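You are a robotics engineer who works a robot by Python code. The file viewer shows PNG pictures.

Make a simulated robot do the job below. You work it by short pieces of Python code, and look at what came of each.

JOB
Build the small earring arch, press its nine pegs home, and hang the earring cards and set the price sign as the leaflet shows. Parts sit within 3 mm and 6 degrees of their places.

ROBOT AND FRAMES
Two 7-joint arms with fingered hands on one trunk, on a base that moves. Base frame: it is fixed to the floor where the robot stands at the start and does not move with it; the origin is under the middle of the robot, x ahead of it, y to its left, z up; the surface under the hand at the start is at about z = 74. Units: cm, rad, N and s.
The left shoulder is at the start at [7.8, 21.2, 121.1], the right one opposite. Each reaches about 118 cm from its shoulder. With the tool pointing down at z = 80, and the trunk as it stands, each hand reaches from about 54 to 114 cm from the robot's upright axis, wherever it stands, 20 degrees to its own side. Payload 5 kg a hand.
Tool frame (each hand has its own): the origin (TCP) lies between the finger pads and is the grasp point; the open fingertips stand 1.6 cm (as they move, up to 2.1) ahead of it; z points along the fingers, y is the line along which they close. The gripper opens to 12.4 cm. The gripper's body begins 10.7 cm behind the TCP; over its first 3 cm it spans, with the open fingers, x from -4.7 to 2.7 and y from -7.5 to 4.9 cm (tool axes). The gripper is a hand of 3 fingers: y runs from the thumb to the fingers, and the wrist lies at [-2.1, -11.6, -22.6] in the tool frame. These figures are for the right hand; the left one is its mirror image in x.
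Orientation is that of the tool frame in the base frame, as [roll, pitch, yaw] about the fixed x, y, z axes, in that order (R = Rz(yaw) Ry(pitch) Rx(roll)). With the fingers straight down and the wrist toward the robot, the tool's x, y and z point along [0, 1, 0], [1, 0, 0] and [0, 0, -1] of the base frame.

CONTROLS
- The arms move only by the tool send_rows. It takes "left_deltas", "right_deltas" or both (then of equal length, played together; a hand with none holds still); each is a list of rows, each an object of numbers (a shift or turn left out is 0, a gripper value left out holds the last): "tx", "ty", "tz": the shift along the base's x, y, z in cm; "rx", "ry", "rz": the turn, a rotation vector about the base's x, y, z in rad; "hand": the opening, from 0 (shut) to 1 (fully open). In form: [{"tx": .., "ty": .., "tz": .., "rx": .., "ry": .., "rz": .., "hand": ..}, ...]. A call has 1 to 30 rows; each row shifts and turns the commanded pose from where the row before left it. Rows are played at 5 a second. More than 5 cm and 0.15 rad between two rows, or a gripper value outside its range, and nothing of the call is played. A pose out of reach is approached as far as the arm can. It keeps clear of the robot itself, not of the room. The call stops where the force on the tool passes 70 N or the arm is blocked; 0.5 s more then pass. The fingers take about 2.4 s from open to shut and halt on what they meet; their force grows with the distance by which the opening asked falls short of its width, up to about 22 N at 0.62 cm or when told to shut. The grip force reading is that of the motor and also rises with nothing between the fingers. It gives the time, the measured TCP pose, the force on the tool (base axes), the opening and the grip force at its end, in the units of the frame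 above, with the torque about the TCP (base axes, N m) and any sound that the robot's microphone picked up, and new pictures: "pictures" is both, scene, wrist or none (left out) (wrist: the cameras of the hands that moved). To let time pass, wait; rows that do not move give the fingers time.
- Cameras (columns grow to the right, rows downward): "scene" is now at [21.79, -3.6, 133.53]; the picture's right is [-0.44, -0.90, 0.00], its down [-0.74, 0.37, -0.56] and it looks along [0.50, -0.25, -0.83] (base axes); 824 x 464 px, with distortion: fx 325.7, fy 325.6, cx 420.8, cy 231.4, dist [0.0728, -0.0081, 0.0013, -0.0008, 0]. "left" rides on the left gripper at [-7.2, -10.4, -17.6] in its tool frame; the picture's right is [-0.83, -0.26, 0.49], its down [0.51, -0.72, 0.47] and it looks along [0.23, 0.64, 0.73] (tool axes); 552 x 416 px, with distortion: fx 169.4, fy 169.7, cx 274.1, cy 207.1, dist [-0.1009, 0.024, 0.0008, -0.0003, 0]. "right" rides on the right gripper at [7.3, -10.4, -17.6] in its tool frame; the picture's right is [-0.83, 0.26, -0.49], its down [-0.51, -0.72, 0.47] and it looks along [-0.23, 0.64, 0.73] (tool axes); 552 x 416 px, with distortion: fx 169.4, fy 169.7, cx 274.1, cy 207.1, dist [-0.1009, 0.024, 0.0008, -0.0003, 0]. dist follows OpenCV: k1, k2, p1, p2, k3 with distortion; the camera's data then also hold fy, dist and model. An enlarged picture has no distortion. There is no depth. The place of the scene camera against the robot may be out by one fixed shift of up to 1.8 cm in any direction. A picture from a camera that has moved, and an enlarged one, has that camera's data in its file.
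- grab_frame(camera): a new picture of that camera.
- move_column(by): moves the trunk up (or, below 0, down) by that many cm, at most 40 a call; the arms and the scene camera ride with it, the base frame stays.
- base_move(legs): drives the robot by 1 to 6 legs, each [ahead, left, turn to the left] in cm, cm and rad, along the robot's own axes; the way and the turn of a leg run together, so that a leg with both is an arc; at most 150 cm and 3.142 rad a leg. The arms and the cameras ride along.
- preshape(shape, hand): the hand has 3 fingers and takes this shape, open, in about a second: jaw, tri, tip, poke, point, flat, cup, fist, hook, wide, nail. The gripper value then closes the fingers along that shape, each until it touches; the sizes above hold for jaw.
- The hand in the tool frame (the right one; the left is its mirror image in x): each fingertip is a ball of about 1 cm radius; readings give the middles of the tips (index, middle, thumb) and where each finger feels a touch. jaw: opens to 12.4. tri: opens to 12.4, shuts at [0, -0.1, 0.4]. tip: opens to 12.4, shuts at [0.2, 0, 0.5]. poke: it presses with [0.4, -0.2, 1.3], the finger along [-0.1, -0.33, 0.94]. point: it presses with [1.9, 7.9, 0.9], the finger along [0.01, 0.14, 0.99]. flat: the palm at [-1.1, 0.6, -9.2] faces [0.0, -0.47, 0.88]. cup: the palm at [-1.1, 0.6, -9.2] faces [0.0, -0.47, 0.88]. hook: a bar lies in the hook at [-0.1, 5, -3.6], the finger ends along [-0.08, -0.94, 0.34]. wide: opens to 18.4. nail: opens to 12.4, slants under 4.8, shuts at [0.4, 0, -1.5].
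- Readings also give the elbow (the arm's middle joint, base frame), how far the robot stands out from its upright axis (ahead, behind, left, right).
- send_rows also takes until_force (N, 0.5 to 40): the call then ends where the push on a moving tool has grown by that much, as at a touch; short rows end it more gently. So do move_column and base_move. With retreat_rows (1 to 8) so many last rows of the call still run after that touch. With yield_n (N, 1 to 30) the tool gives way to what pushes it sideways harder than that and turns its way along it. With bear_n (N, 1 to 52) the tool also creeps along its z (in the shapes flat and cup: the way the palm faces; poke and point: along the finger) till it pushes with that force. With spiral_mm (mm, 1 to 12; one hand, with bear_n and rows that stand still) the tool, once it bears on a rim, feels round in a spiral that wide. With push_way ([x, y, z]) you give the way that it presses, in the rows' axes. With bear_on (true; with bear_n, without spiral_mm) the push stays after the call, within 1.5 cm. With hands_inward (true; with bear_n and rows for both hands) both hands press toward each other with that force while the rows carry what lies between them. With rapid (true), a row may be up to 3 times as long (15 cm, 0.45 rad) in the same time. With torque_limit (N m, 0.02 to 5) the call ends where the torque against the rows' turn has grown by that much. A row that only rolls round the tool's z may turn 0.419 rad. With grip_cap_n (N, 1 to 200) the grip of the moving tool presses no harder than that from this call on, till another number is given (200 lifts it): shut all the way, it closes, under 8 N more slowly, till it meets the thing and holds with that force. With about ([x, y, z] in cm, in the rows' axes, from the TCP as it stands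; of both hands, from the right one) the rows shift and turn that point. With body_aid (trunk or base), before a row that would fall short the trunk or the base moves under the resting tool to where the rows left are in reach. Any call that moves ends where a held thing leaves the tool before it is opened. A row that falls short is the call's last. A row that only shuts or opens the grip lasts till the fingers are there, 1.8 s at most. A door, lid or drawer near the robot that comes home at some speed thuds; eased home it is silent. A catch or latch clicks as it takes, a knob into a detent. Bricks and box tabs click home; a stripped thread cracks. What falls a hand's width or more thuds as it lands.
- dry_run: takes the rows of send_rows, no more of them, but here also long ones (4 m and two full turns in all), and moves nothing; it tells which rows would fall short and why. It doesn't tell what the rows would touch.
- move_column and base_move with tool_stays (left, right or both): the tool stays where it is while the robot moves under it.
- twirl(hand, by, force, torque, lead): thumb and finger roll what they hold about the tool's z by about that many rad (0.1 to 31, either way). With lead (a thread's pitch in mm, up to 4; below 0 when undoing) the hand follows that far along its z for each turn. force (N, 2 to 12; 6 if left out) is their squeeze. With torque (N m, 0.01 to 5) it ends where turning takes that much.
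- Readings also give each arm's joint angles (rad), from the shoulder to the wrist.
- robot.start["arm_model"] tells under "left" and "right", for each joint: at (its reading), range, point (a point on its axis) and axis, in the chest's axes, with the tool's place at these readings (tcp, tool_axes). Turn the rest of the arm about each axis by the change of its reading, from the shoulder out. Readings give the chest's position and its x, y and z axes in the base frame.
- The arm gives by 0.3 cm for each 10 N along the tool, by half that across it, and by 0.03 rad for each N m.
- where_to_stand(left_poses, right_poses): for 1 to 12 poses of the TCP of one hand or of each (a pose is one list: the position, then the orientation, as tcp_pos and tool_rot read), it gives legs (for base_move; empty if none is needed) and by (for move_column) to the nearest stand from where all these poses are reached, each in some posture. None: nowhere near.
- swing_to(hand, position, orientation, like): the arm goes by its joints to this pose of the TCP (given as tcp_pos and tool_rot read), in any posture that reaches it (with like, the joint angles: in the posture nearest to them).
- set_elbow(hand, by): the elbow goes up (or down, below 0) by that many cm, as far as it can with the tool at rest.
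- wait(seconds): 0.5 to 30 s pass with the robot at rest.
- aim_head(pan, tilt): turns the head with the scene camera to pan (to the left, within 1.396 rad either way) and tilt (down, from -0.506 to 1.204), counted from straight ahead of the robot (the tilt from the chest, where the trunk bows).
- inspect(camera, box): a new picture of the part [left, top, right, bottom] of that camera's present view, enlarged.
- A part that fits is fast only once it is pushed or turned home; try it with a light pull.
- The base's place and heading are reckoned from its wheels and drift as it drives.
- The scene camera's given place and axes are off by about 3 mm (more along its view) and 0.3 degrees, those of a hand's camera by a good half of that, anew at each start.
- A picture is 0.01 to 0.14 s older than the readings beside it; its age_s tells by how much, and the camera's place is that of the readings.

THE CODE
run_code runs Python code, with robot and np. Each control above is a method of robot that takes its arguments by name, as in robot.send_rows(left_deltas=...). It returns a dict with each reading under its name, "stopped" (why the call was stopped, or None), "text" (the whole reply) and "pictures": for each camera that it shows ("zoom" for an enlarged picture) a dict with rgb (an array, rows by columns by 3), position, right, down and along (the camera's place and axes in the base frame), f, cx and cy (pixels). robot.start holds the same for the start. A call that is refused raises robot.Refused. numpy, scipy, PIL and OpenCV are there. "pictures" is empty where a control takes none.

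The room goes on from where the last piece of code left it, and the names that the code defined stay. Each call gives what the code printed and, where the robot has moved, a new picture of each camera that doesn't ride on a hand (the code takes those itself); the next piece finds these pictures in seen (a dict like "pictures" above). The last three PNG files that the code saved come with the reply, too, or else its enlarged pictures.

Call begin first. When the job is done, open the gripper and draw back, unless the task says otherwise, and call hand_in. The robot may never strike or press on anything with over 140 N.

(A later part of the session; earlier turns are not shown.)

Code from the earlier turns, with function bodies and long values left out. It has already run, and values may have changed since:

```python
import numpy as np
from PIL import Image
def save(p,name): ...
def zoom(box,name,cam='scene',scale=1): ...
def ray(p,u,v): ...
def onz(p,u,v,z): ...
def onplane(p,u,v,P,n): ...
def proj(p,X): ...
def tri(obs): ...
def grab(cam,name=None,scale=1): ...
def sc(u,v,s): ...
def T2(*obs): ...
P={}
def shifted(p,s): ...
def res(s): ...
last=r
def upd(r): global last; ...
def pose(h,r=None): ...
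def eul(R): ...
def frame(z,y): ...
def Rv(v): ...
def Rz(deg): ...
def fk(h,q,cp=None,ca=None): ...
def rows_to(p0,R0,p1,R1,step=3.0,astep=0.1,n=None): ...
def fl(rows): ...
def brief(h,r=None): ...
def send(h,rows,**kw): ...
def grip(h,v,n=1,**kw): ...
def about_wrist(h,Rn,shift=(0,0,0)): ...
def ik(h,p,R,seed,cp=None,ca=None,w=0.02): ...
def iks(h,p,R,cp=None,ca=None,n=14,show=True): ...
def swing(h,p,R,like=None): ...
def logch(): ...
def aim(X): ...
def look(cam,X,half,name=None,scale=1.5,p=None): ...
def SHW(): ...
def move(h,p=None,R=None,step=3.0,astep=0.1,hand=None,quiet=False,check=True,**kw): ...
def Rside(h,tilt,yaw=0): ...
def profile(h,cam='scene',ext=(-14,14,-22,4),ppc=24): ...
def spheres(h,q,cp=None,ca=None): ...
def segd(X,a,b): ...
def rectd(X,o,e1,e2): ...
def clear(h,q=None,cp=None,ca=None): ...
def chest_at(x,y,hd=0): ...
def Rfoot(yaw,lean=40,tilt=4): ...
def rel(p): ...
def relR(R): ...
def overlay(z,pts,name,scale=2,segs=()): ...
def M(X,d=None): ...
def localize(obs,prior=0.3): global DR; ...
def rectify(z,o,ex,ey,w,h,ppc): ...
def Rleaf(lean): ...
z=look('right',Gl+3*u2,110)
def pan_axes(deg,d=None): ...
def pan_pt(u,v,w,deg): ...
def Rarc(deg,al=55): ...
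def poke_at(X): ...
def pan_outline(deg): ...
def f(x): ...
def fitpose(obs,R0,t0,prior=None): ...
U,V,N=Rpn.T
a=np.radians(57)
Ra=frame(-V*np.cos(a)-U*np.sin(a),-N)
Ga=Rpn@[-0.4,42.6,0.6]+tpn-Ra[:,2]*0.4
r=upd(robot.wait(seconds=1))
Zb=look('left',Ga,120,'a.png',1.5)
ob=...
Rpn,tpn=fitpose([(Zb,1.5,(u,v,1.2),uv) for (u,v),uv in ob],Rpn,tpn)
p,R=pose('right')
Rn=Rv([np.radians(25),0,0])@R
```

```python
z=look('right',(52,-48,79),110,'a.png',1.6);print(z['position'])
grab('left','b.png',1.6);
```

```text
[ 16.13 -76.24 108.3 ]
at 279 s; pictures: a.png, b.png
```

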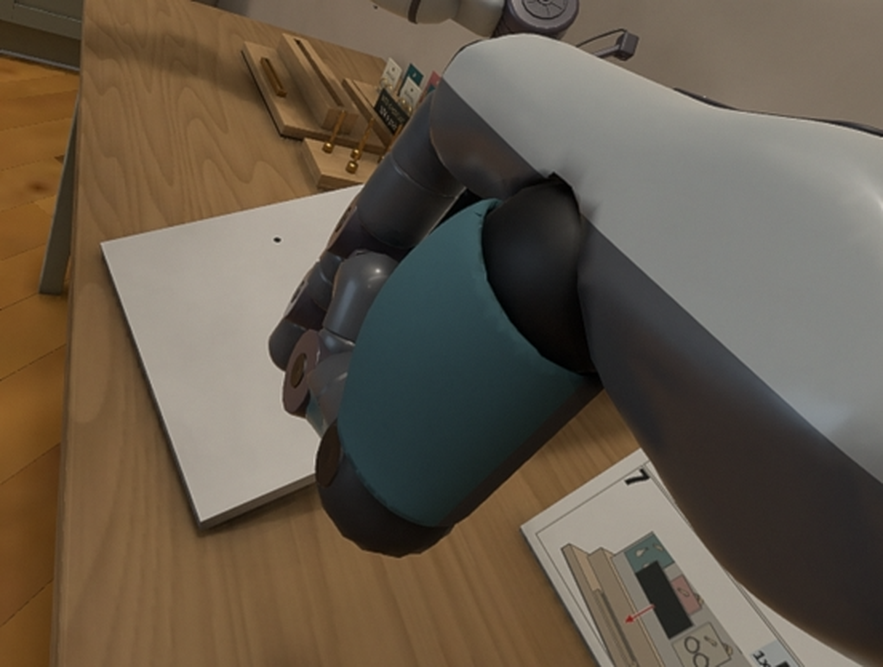

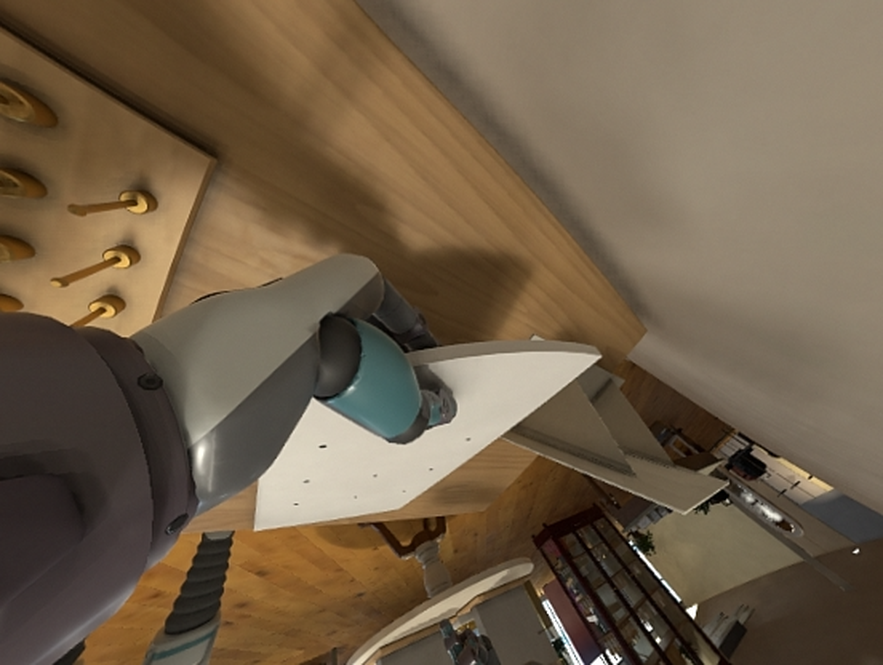

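```python
Rc=frame([0.62,0.75,-0.1],[0.77,-0.64,0]);pc=np.array([34,-74,86.])
o=iks('right',pc,Rc)
for m,q,e,w in o[:6]: print(clear('right',q))
```

```text
m0.60 [-0.07  0.23  0.86  1.91  1.92 -0.94  0.14] elb [-22. -55.  84.] wr [ 11. -84.  86.]
 m0.60 [ 0.19  1.73 -1.08  1.91  1.46  1.24  1.36] elb [  1. -89. 129.] wr [ 11. -84.  86.]
 m0.60 [ 0.22  1.73 -1.1   1.91  1.46  1.24  1.36] elb [  1. -89. 129.] wr [ 11. -84.  86.]
 m0.60 [ 0.19  1.73 -1.08  1.91  1.46  1.24  1.36] elb [  1. -89. 129.] wr [ 11. -84.  86.]
 m0.60 [ 0.18  1.73 -1.07  1.91  1.46  1.25  1.36] elb [  1. -89. 129.] wr [ 11. -84.  86.]
 m0.60 [ 0.2   1.73 -1.09  1.91  1.46  1.24  1.36] elb [  1. -89. 129.] wr [ 11. -84.  86.]
{'leaf': (18.4, 'pip'), 'wall': (46.6, 'pip'), 'table': (8.9, 'cuff')}
{'leaf': (18.4, 'pip'), 'wall': (46.6, 'pip'), 'table': (8.9, 'cuff')}
{'leaf': (18.4, 'pip'), 'wall': (46.6, 'pip'), 'table': (8.9, 'cuff')}
{'leaf': (18.4, 'pip'), 'wall': (46.6, 'pip'), 'table': (8.9, 'cuff')}
{'leaf': (18.4, 'pip'), 'wall': (46.6, 'pip'), 'table': (8.9, 'cuff')}
{'leaf': (18.4, 'pip'), 'wall': (46.6, 'pip'), 'table': (8.9, 'cuff')}
at 279 s; pictures: none, as the robot has not moved
```

```python
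q,e=ik('right',np.array([30,-80,100.]),Rc,[0.5,1.5,-1.0,1.91,1.46,1.24,1.36]);print(q,e)
swing('right',(30,-80,100),Rc,q)
move('right',pc,Rc);brief('left')
z=look('right',(52,-48,79),110,'a.png',2);print(z['position'])
```

```text
[ 0.393  2.043 -1.352  2.014  1.422  1.361  1.561] 1.987123767413067e-06
R p[ 30.07 -79.92  99.85] rot[-3.121 -1.47   0.856] F[0.1, -1.0, 0.7] M[0.02, 0.0, -0.03] op0.03 gf0.0 q[ 0.43  2.05 -1.37  2.02  1.42  1.35  1.57]
R p[ 33.92 -74.04  86.11] rot[ 3.131 -1.464  0.89 ] F[0.8, -0.3, -0.7] M[0.01, 0.0, -0.01] op0.03 gf0.0 q[ 0.43  1.73 -1.28  1.92  1.44  1.21  1.36]
L p[ 69.31 -42.28  86.66] rot[-1.723  0.249  2.676] F[-0.6, -0.8, 0.3] M[0.01, -0.06, 0.03] op0.64 gf21.8 q[ 1.56  0.26 -1.29  1.14 -1.32  1.09 -1.49] left_touch:[[-0.77, 0.55, 0.5], [1.59, 0.45, 0.55], [-0.06, -0.68, 0.29]]
[ 15.02 -80.28  95.2 ]
at 287 s; pictures: scene, a.png
```

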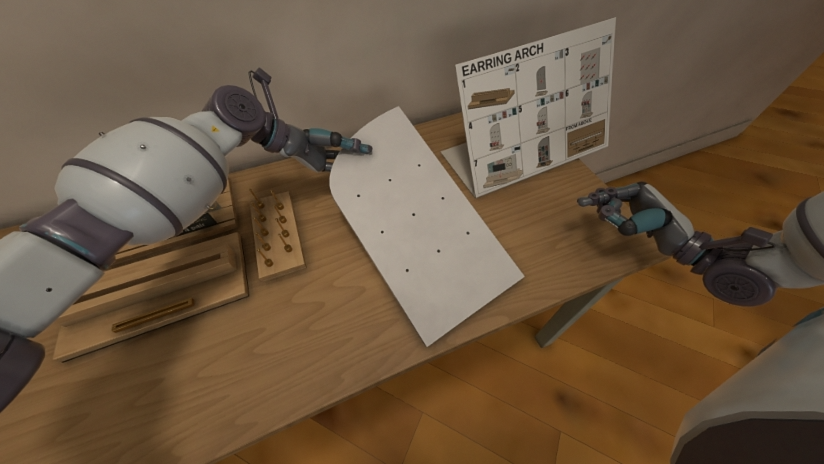

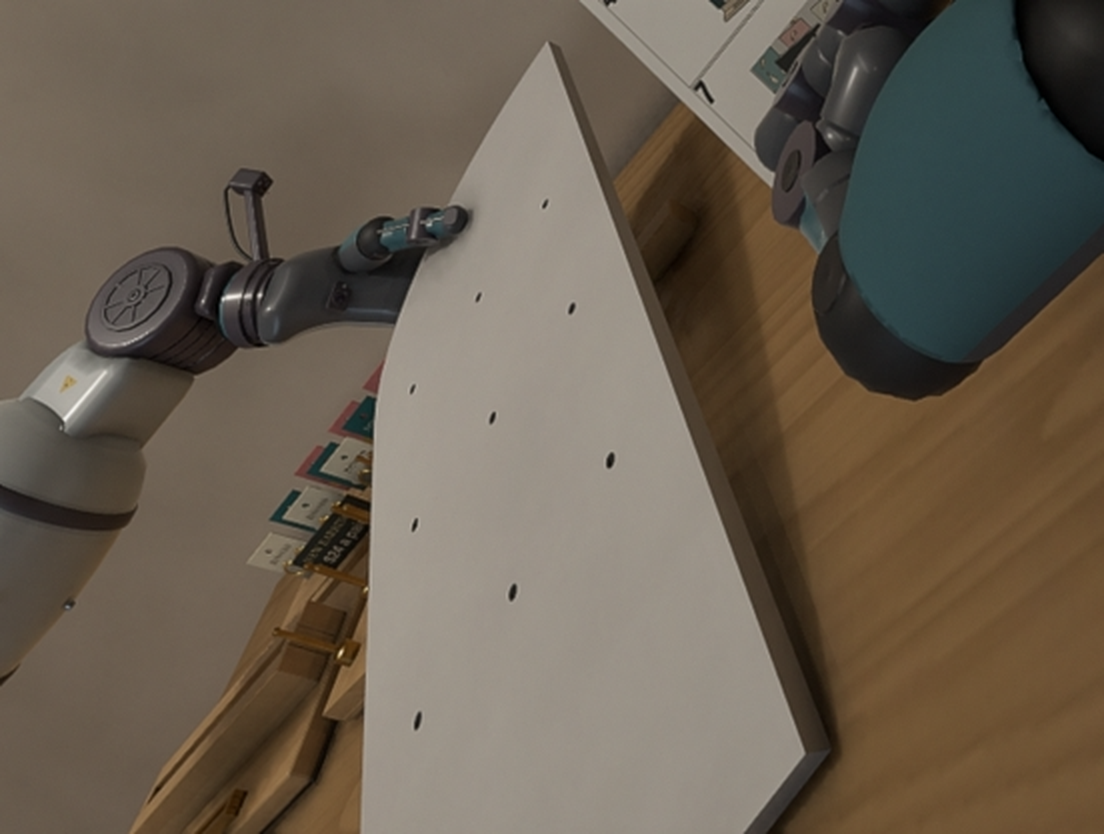

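```python
print(onz(z,*sc(701,228,2),74),onz(z,*sc(688,207,2),76.56), onz(z,*sc(656,283,2),74))
for i in range(4):
    r=send('left',[{'tz':0.5,'tx':-0.17}]+[{}]*3);print(r['left_tcp_pos'],r.get('left_mean force'),r['left_moment'])
```

```text
[ 63.389 -54.369  74.   ] [ 61.525 -56.252  76.56 ] [ 63.484 -48.806  74.   ]
[69.07, -42.4, 87.16] [-0.01, 0.17, -3.17] [0.05, -0.07, 0.01]
[68.85, -42.33, 87.6] [-0.89, -0.34, -3.68] [0.06, -0.06, 0.03]
[68.75, -42.5, 88.1] [0.45, 0.26, -3.48] [0.07, -0.11, 0.01]
[68.51, -42.4, 88.53] [0.6, 0.0, -3.77] [0.07, -0.12, 0.0]
at 291 s; pictures: scene
```

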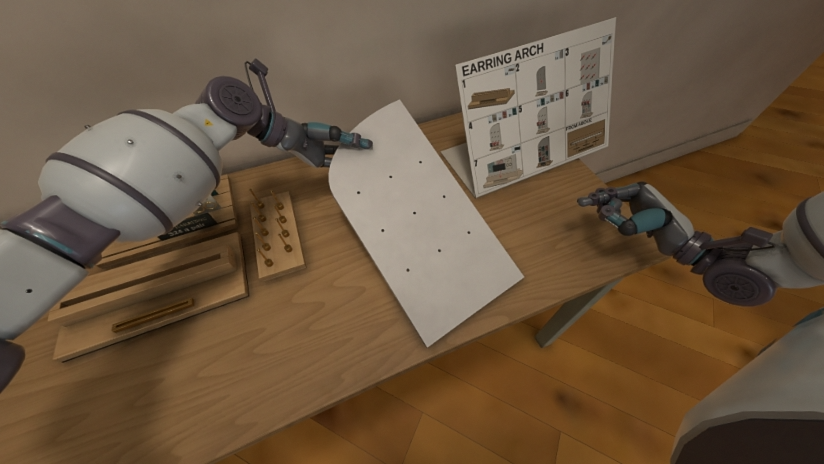

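```python
def path_rows(h,poses):
    p0,R0=pose(h);rows=[]
    for p,R in poses:
        rows+=rows_to(p0,R0,p,R,4.5,0.14);p0,R0=np.array(p),R
    return rows
def follow(h,poses,**kw):
    rows=path_rows(h,poses)
    for i in range(0,len(rows),30):
        t=robot.dry_run(**{h+'_deltas':fl(rows[i:i+30])})['text']
        if not t.startswith('every row'): raise RuntimeError(t)
        r=send(h,rows[i:i+30],**kw)
        if r['stopped']: break
    brief(h);return r
Uh=Rpn[:,0]*[1,1,0];Uh/=np.linalg.norm(Uh);piv=np.r_[tpn[:2],74.0]
def arc(d0,n):
    p,R=pose('left');out=[]
    for a in np.linspace(0,d0,n+1)[1:]:
        Q=Rv(-Uh*np.radians(a));out.append((piv+Q@(p-piv),Q@R))
    return out
follow('left',arc(18,12));
follow('left',arc(20,12));
r=send('left',[{}]*3);print(r['left_mean force'])
aim((40,-42,90));
```

```text
L p[ 62.01 -42.96 100.25] rot[-1.909  0.51   2.606] F[1.6, 0.9, -3.0] M[0.04, -0.1, 0.03] op0.66 gf21.8 q[ 1.7   0.42 -1.35  1.66 -1.62  0.96 -1.14] left_touch:[[-0.81, 0.48, 0.42], [1.45, 0.61, 0.49], [0.01, -0.72, 0.31]]
L p[ 51.25 -43.83 109.73] rot[-2.191  0.775  2.437] F[1.0, 0.7, -2.3] M[0.03, -0.07, -0.03] op0.6 gf21.6 q[ 1.82  0.48 -1.36  2.08 -2.07  1.02 -0.74] left_touch:[[-0.78, 0.47, 0.58], [1.5, 0.59, 0.54], [-0.07, -0.76, 0.26]]
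[0.63, -0.24, -2.49]
at 299 s; pictures: scene
```

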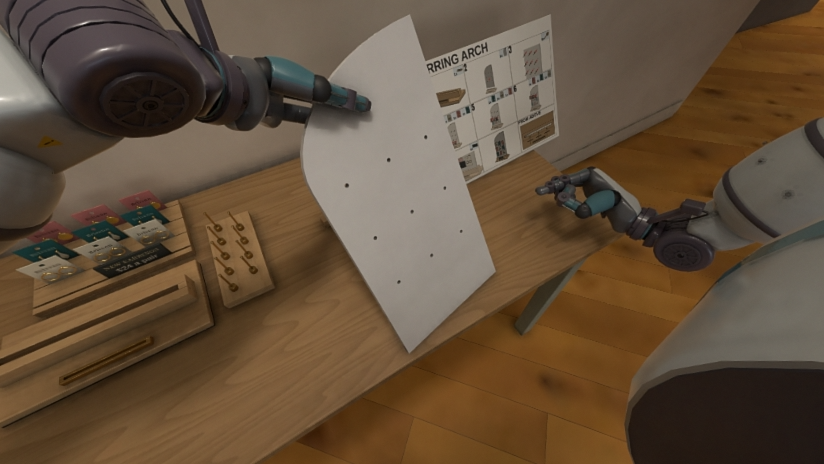

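```python
r=upd(robot.base_move(legs=[[-17,0,0]],tool_stays='left'));print(r['robot x, y, heading'],r['stopped']);brief('left')
follow('left',arc(16,10));
follow('left',arc(15,10));
r=send('left',[{}]*3);print(r['left_mean force'],pose('left')[1])
aim((35,-42,95));
```

```text
[-25.25, -19.69, -0.006] None
L p[ 50.97 -43.68 109.67] rot[-2.19   0.774  2.44 ] F[1.8, -0.3, -1.1] M[0.01, -0.1, -0.01] op0.68 gf22.2 q[ 1.84  0.39 -1.34  1.64 -1.81  0.92 -1.16] left_touch:[[-0.89, 0.46, 0.56], [1.5, 0.62, 0.52], [-0.07, -0.7, 0.35]]
L p[ 40.28 -44.66 114.52] rot[-2.529  0.944  2.18 ] F[0.3, 0.5, -2.9] M[0.06, -0.14, 0.02] op0.67 gf22.5 q[ 1.88  0.44 -1.36  2.01 -2.23  1.01 -0.84] left_touch:[[-0.92, 0.42, 0.53], [1.55, 0.53, 0.49], [-0.05, -0.73, 0.31]]
L p[ 29.31 -45.53 115.83] rot[-2.98   1.027  1.802] F[0.2, -0.9, -6.0] M[0.02, -0.12, 0.02] op0.64 gf21.5 q[ 1.89  0.4  -1.41  2.3  -2.59  1.24 -0.65] left_touch:[[-0.88, 0.38, 0.56], [1.51, 0.6, 0.5], [-0.1, -0.71, 0.35]]
[0.32, 0.59, -5.56] [[-0.119  0.992  0.037]
 [ 0.504  0.092 -0.859]
 [-0.856 -0.083 -0.511]]
at 310 s; pictures: scene
```

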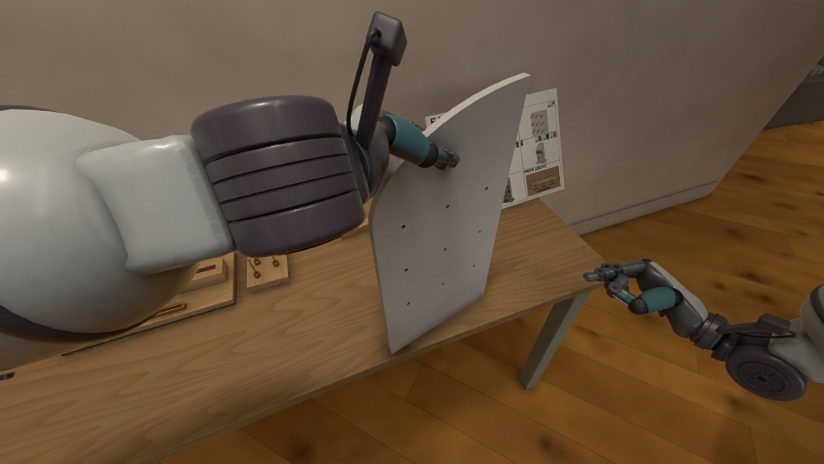

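```python
p,R=pose('left')
yv=R[:,1];yh=yv*[1,1,0];yh/=np.linalg.norm(yh)
Rn=Rv(np.cross(yv,yh))@R
move('left',p+[1.5,0,1.0],Rn,step=0.3,astep=0.02)
r=upd(robot.wait(seconds=1));print(r['left_mean force'],r['left_moment'])
A1=look('left',pose('left')[0]+[0,0,-18],110)
r=upd(robot.wait(seconds=8));print(r['left_mean force'],r['left_moment'],r['left_fingertips'])
A2=look('left',pose('left')[0]+[0,0,-18],110)
Image.fromarray(np.hstack([A1['rgb'],A2['rgb']])).save('a.png')
```

```text
L p[ 30.91 -45.68 116.95] rot[3.133 1.037 1.651] F[0.4, 0.0, -6.2] M[0.04, -0.01, -0.02] op0.65 gf22.1 q[ 1.9   0.4  -1.42  2.28 -2.65  1.23 -0.69] left_touch:[[-0.88, 0.52, 0.55], [1.46, 0.49, 0.51], [-0.19, -0.71, 0.28]]
[0.08, -0.05, -6.49] [0.07, 0.02, 0.02]
[0.04, 0.04, -6.5] [0.07, 0.02, -0.04] [[-0.88, 1.1, 0.55], [1.53, 1.24, 0.45], [-0.18, -1.4, 0.35]]
at 321 s; pictures: scene, a.png
```

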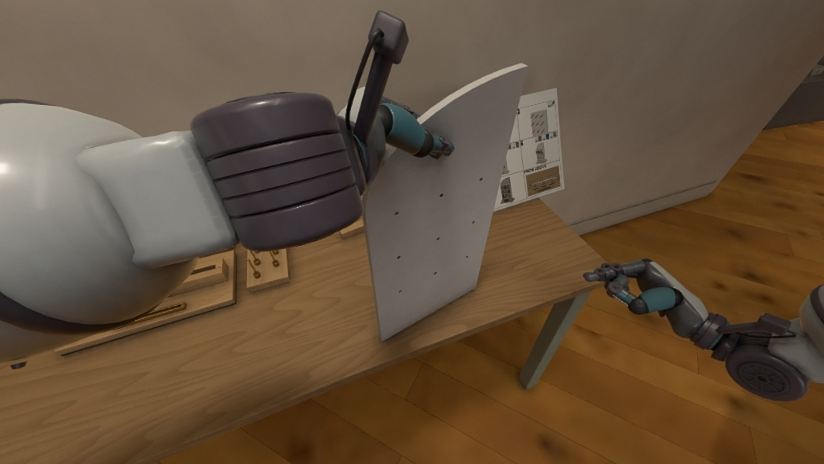

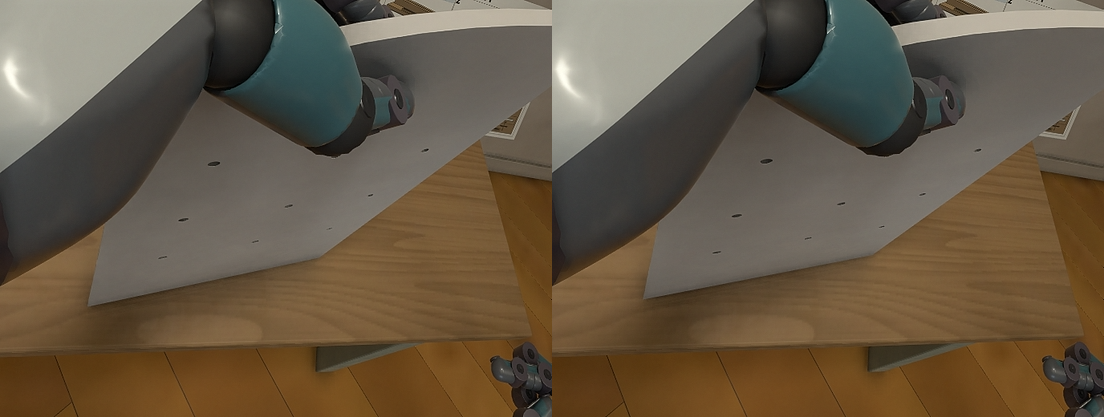

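```python
p,R=pose('left')
move('left',p+[3,0,9],R,step=0.8)
pr,Rr=pose('right');move('right',pr+[0,0,10],Rr,quiet=True)
r=upd(robot.base_move(legs=[[10,27,0]]));print(r['robot x, y, heading'],r['stopped']);brief('left');brief('right')
p,R=pose('left')
Rn=Rz(-11.5)@R
move('left',(52,4,p[2]),Rn,step=1.0,astep=0.02)
aim((62,3,88));
```

```text
L p[ 33.94 -45.73 125.88] rot[3.136 1.036 1.656] F[1.0, 0.3, -5.8] M[0.1, 0.0, -0.05] op0.59 gf21.8 q[ 2.05  0.4  -1.32  2.19 -2.43  1.2  -0.76] left_touch:[[-0.9, 0.5, 0.56], [1.43, 0.55, 0.51], [-0.09, -0.72, 0.22]]
[-15.36, 7.47, -0.007] None
L p[ 43.88 -18.34 125.84] rot[3.132 1.038 1.651] F[0.2, 0.3, -7.0] M[0.07, -0.01, -0.02] op0.59 gf21.5 q[ 2.05  0.4  -1.32  2.19 -2.44  1.2  -0.76] left_touch:[[-0.93, 0.5, 0.46], [1.49, 0.58, 0.46], [-0.05, -0.64, 0.28]]
R p[ 26.67 -46.27  96.16] rot[-3.134 -1.465  0.869] F[0.2, -0.2, -0.5] M[-0.02, 0.0, 0.01] op0.03 gf0.2 q[ 0.44  1.95 -1.28  2.09  1.48  1.22  1.41]
L p[ 52.05   3.88 125.93] rot[3.131 1.036 1.446] F[0.0, -0.1, -6.3] M[0.06, 0.02, 0.0] op0.59 gf21.4 q[ 2.    0.92 -1.3   2.1  -1.8   0.68 -1.55] left_touch:[[-0.87, 0.45, 0.56], [1.58, 0.51, 0.56], [-0.12, -0.7, 0.38]]
at 335 s; pictures: scene
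```

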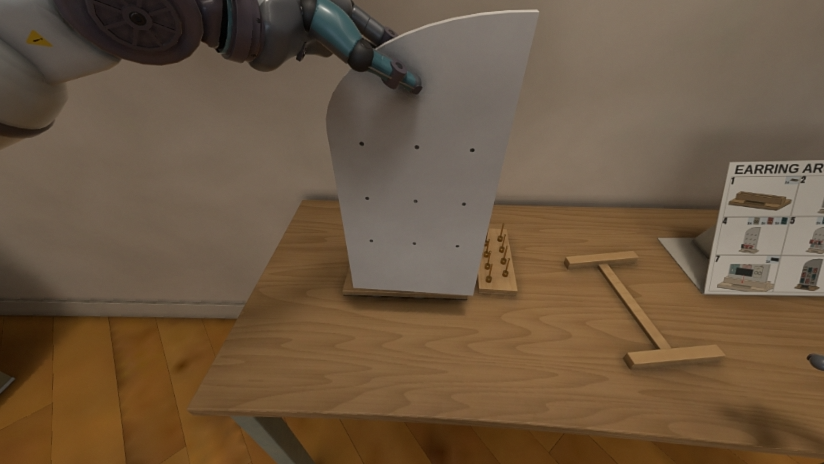

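```python
Rc=Rside('right',8,-6.7);pc=np.array([53.5,-19,91.5])
o=iks('right',pc,Rc,show=4)
print(robot.dry_run(right_deltas=fl(rows_to(*pose('right'),pc+[-6,-6,5],Rc,4,0.12)))['text'])
```

```text
m0.80 [ 1.15  1.12 -0.83  1.71  1.93 -1.16  1.98] elb [  8. -56. 109.] wr [ 49. -39. 106.]
 m0.80 [ 1.18  1.13 -0.87  1.71  1.94 -1.14  1.97] elb [  8. -56. 109.] wr [ 49. -39. 106.]
 m0.80 [ 1.31  1.17 -1.05  1.71  2.01 -1.08  1.94] elb [  9. -56. 112.] wr [ 49. -39. 106.]
 m0.80 [ 1.14  1.12 -0.82  1.71 -1.22  1.16 -1.17] elb [  8. -56. 109.] wr [ 49. -39. 106.]
right hand would fall short: row 11, 12, 13, 14 (row 11: joint 2, 7 at its end (1 is at the shoulder); short by 0.3 cm and 0.017 rad; another posture of the arm reaches the last pose; with body_aid the robot looks for a place from which the rows are in reach)
right fingertips at the last pose, as now bent (base frame): [[48.0, -24.7, 96.3], [45.5, -30.4, 97.6], [47.8, -30.0, 97.5]]
at 335 s; pictures: scene
```

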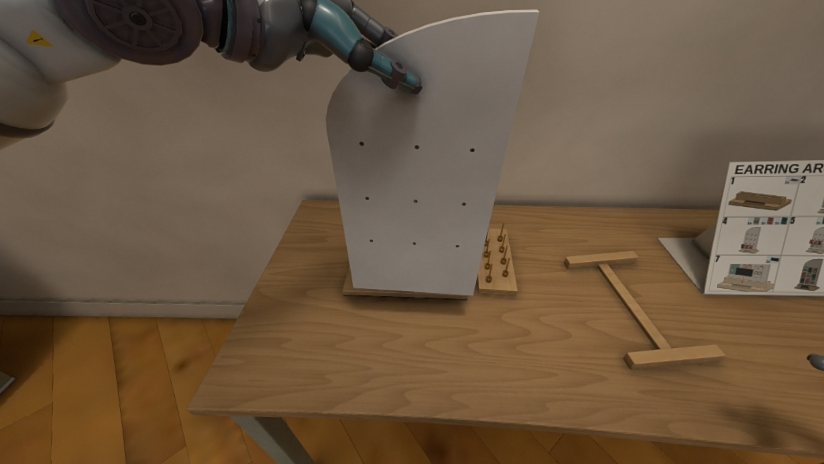

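```python
q,e=ik('right',np.array([38,-33,100.]),Rc,[1.14,1.3,-0.82,1.9,-1.22,1.16,-1.17]);print(q,e)
swing('right',(38,-33,100),Rc,q)
move('right',pc,Rc);brief('left')
Za=look('right',(64,2,80),75);overlay(Za,[M(x) for x in P.values()],'a.png')
Zb=look('left',(62,5,80),60);overlay(Zb,[M(x) for x in P.values()],'b.png')
```

```text
[ 1.128  1.66  -0.956  1.919 -0.775  1.088 -1.505] 5.116006581973309e-06
R p[ 38.04 -33.05  99.97] rot[-1.71   0.004 -0.117] F[0.4, -0.5, 1.0] M[0.01, 0.01, 0.01] op0.03 gf0.0 q[ 1.04  1.66 -0.88  1.92 -0.76  1.09 -1.51]
R p[ 53.2  -18.82  91.66] rot[-1.71  -0.001 -0.118] F[-0.2, -0.4, 0.9] M[-0.05, 0.0, 0.0] op0.03 gf0.0 q[ 1.22  1.15 -0.92  1.73 -1.17  1.11 -1.18]
L p[ 52.     3.83 125.97] rot[3.129 1.036 1.445] F[-0.5, -0.1, -6.3] M[0.02, 0.0, 0.0] op0.59 gf21.6 q[ 2.02  0.92 -1.31  2.1  -1.8   0.68 -1.54] left_touch:[[-0.89, 0.5, 0.48], [1.51, 0.62, 0.39], [-0.06, -0.71, 0.43]]
at 342 s; pictures: scene, a.png, b.png
```

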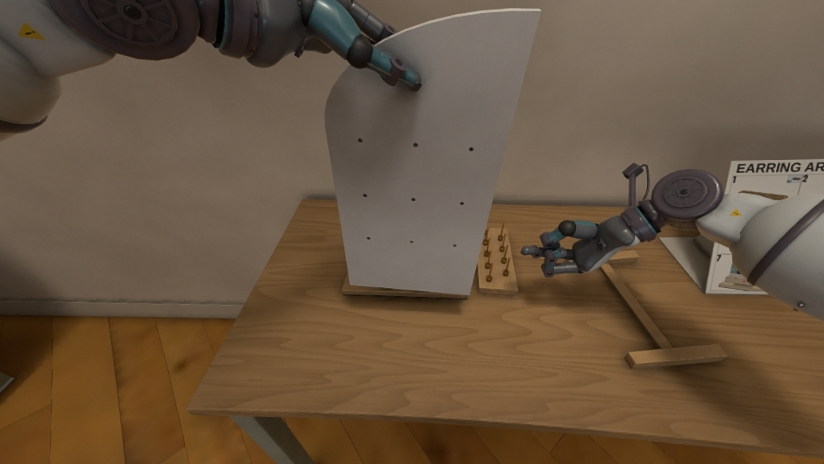

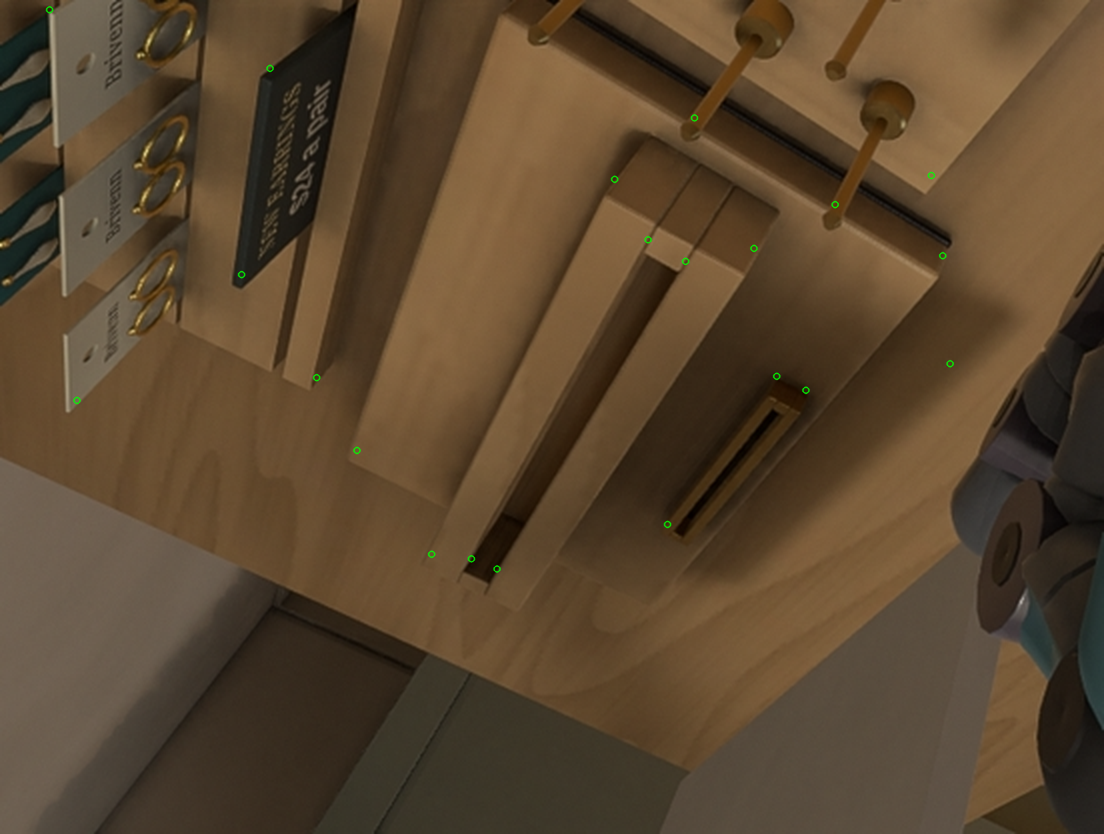

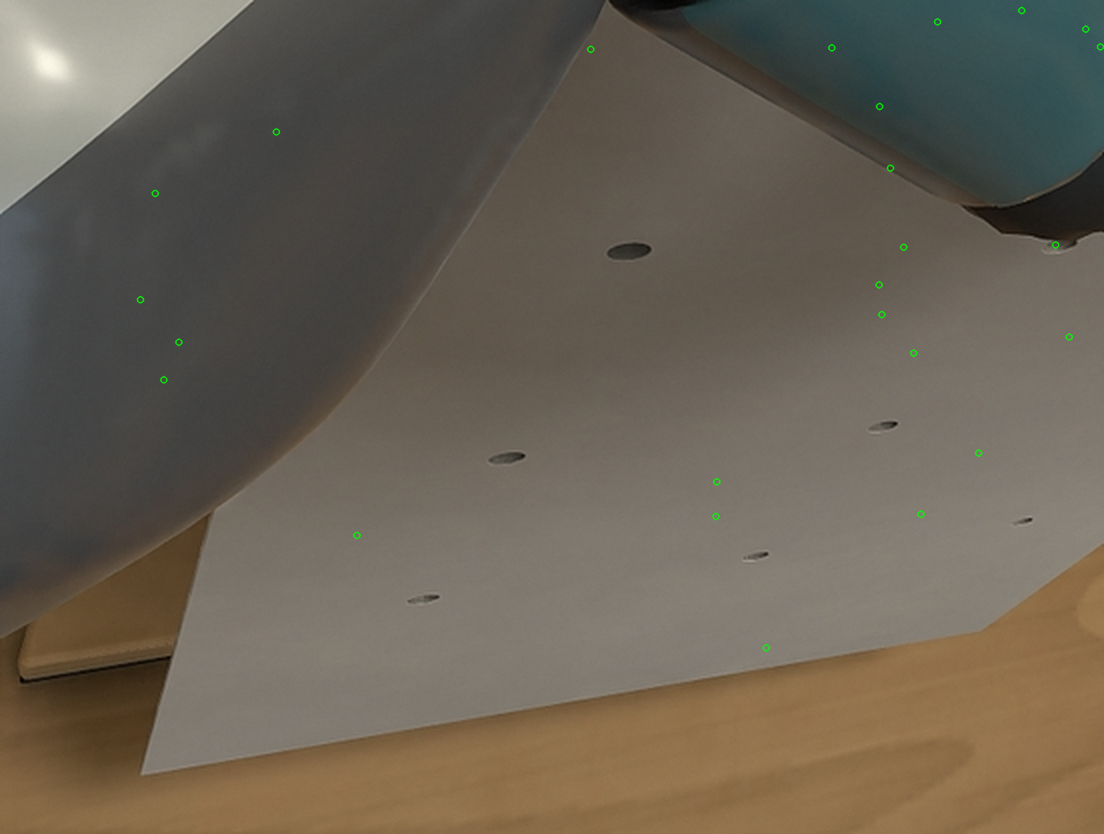

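```python
localize([(Za,2,'pegL3',(691,131)),(Za,2,'pegL4',(832,219)),(Za,2,'blockNL',(927,194)),(Za,2,'signTL',(236,286)),(Za,2,'rackNL',(310,389)),(Za,2,'creamL_TL',(69,411))])
sl=np.array([onz(Za,*sc(*uv,2),79.6) for uv in [(647,252),(680,268),(490,585),(463,573)]]);print(sl)
SC=sl.mean(0);SU=(sl[2]+sl[3]-sl[0]-sl[1]);print(np.linalg.norm(SU)/2);SU/=np.linalg.norm(SU);print(SC,np.degrees(np.arctan2(-SU[0],SU[1])))
ob=[((7.83,33.05),(629,251)),((7.83,23.55),(507,458)),((0,23.55),(883,426)),((7.83,14.05),(423,599)),((0,14.05),(755,556)),((-7.83,14.05),(1022,521)),((12.5,0),(141,775)),((-12.5,0),(980,631))]
p,R=pose('left')
Rpn,tpn=fitpose([(Zb,2,(u,v,1.2),uv) for (u,v),uv in ob],np.stack([SU,[0,0,1],np.cross(SU,[0,0,1])*1],1),p-[0,0,42])
print(Rpn,tpn,Rpn.T@(p+0.4*R[:,2]-tpn))
```

```text
drift [-0.02 -1.  ] -1.0 rms 0.187
[[63.732 -6.718 79.6  ]
 [62.604 -6.697 79.6  ]
 [65.808 19.159 79.6  ]
 [67.114 19.081 79.6  ]]
26.03634434557228
[64.814  6.206 79.6  ] -7.266967491230786
rms 0.01 drot [ 3.15 -0.3  -1.4 ] dt [-1.93  1.56 -0.14]
[[ 0.151 -0.006  0.989]
 [ 0.987 -0.055 -0.151]
 [ 0.055  0.998 -0.002]] [50.07   5.394 83.827] [ 0.716 41.969  2.056]
at 342 s; pictures: none, as the robot has not moved
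```

```python
SN=np.array([SU[1],-SU[0],0])
p,R=pose('left')
Rn=Rv(SN*np.radians(-2))@Rz(1.45)@R
# hand above slot centre line; bottom centre is ~1.3-1.6 left of the hand
tgt=SC+SU*(-0.8)-SN*0.1;tgt[2]=p[2]-1.8
move('left',tgt+[0,0,1.8],Rn,step=0.5,astep=0.02,quiet=True)
move('left',tgt,Rn,step=0.3,astep=0.02)
r=upd(robot.wait(seconds=6));print(r['left_mean force'],r['left_moment'])
Za=look('right',(64,2,81),70,'a.png',2)
Zs=look('scene',(64,5,82),90,'b.png',1.5)
```

```text
L p[ 64.63   5.47 124.01] rot[3.134 1.07  1.472] F[0.4, 0.2, -7.2] M[0.03, -0.02, -0.02] op0.52 gf21.5 q[ 1.97  0.82 -1.31  1.78 -1.6   0.61 -1.86] left_touch:[[-0.75, 0.47, 0.49], [1.64, 0.55, 0.49], [0.01, -0.69, 0.34]]
[0.04, 0.01, -6.49] [0.05, -0.05, 0.05]
at 356 s; pictures: scene, a.png, b.png
```

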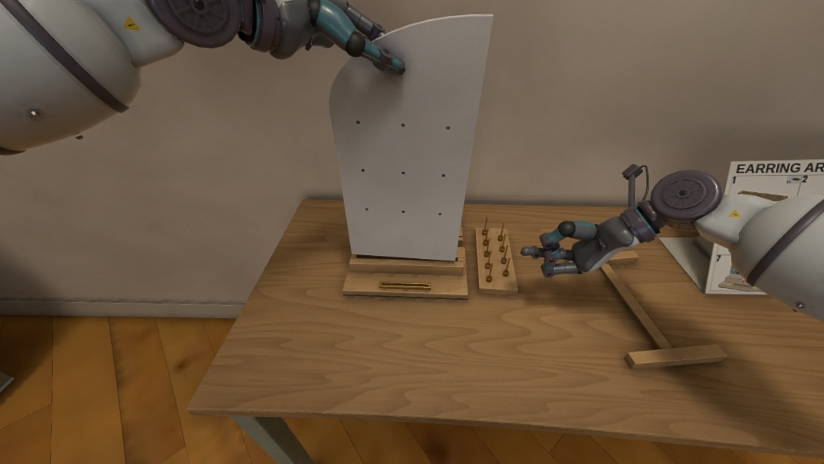

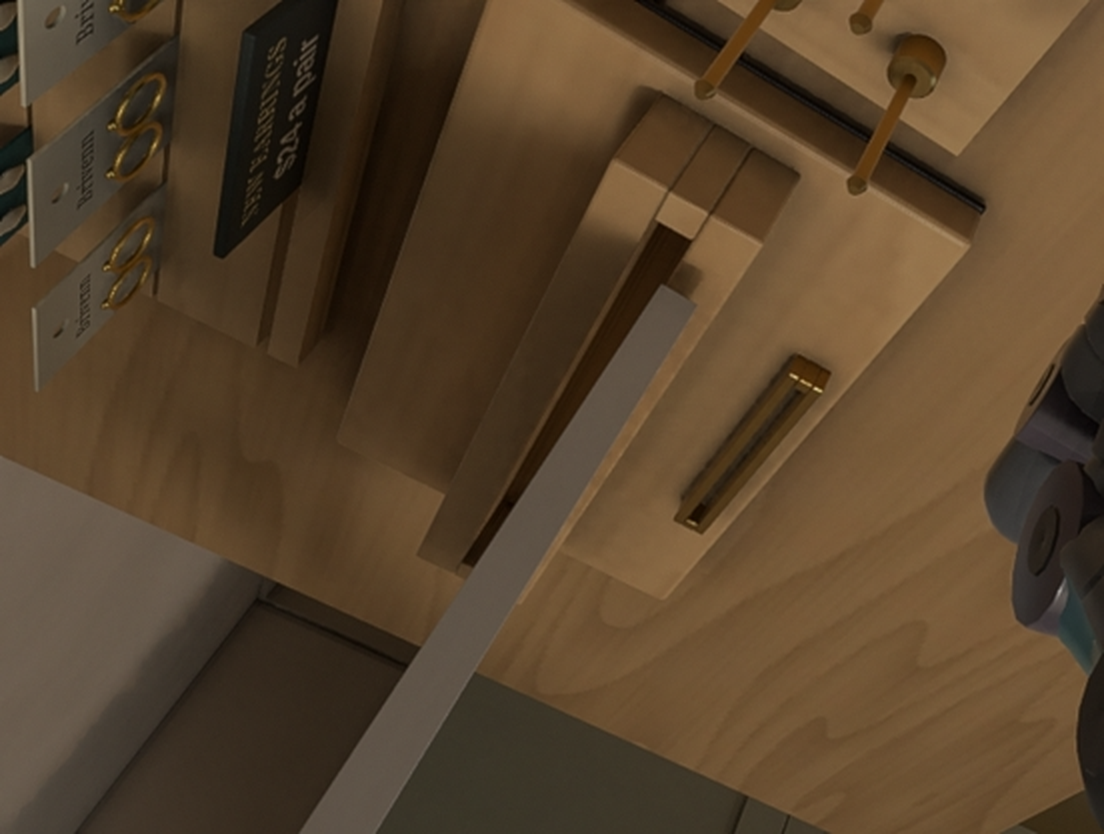

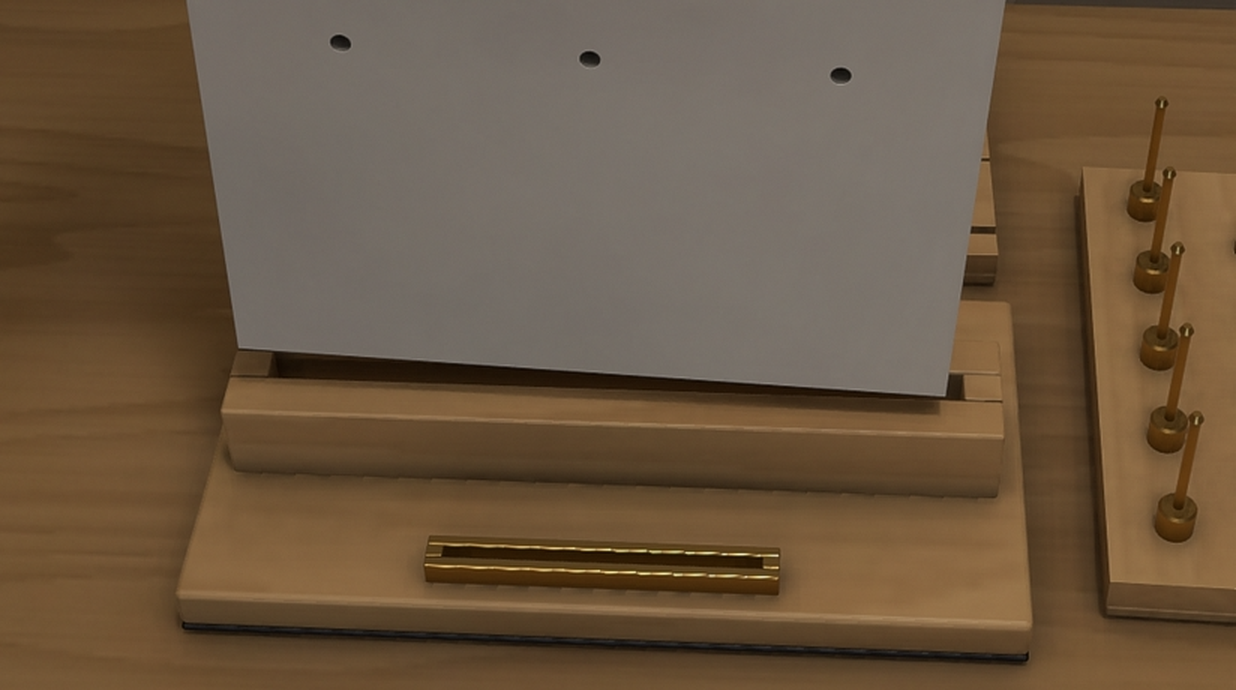

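```python
c1,e=T2((Za,2,695,305),(Zs,1.5,946,396));s1,e2_=T2((Za,2,692,238),(Zs,1.5,965,400));print(c1,e,s1,e2_)
d=c1-s1;print('n,u,z',d@SN,d@SU,d[2])
ims=[]
for i in range(6):
    upd(robot.wait(seconds=0.5))
    z=look('right',s1+[0,1,0],26);ims.append(z['rgb'][60:360,130:430])
Image.fromarray(np.vstack([np.hstack(ims[:3]),np.hstack(ims[3:])])).save('a.png')
```

```text
[61.525 -6.291 81.434] [0.216, 0.216] [62.499 -7.247 80.037] [0.186, 0.186]
n,u,z -1.0870528994230362 0.8250213032592348 1.3964133534016838
at 359 s; pictures: scene, a.png
```

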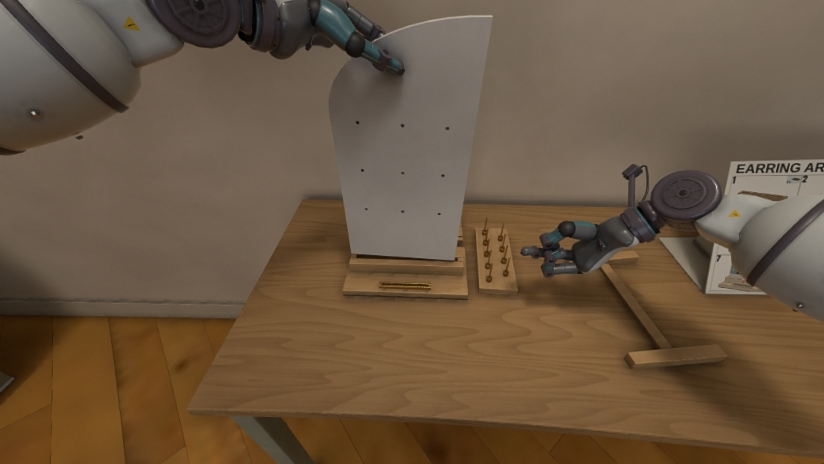

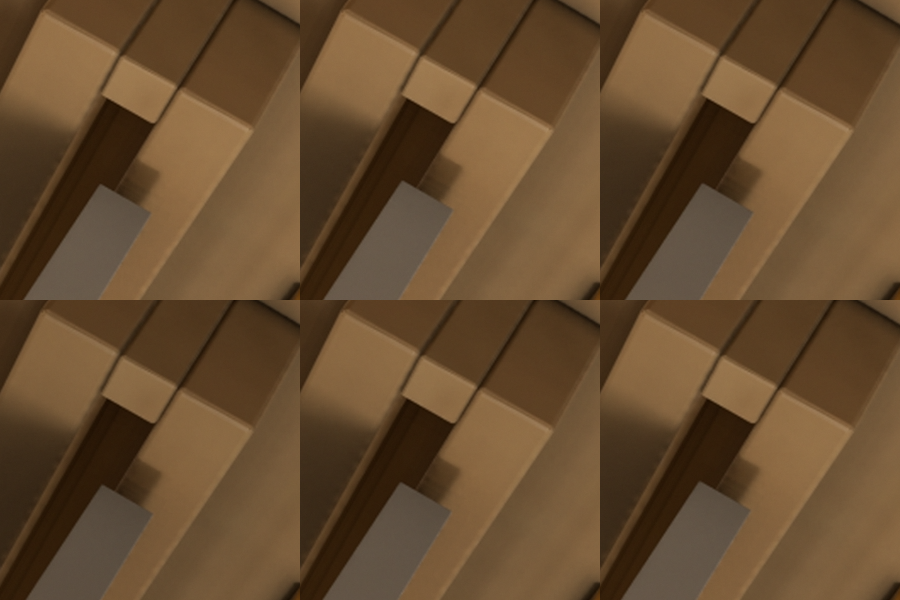

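```python
def nudge(h,d,n=None,w=(0,0,0),hold=2,**kw):
    d=np.array(d,float);w=np.array(w,float)
    n=n or max(1,int(np.ceil(max(np.linalg.norm(d)/0.25,np.linalg.norm(w)/0.02))))
    return send(h,[dict(tx=d[0]/n,ty=d[1]/n,tz=d[2]/n,rx=w[0]/n,ry=w[1]/n,rz=w[2]/n)]*n+[{}]*hold,**kw)
nudge('left',SN*1.1-SU*0.3+[0,0,-0.9],n=10);r=upd(robot.wait(seconds=3));brief('left')
Za=look('right',(63.5,-2,81),40,'a.png',2)
Zs=look('scene',(64,5,84),80,'b.png',1.5)
Zb=look('left',(64,6,82),46,'c.png',2)
```

```text
L p[ 65.76   5.01 123.23] rot[3.134 1.07  1.472] F[0.8, -0.4, -6.5] M[0.03, -0.01, -0.04] op0.48 gf22.1 q[ 1.96  0.79 -1.31  1.75 -1.59  0.6  -1.88] left_touch:[[-0.7, 0.52, 0.53], [1.64, 0.47, 0.53], [-0.02, -0.74, 0.43]]
at 364 s; pictures: scene, a.png, b.png, c.png
```

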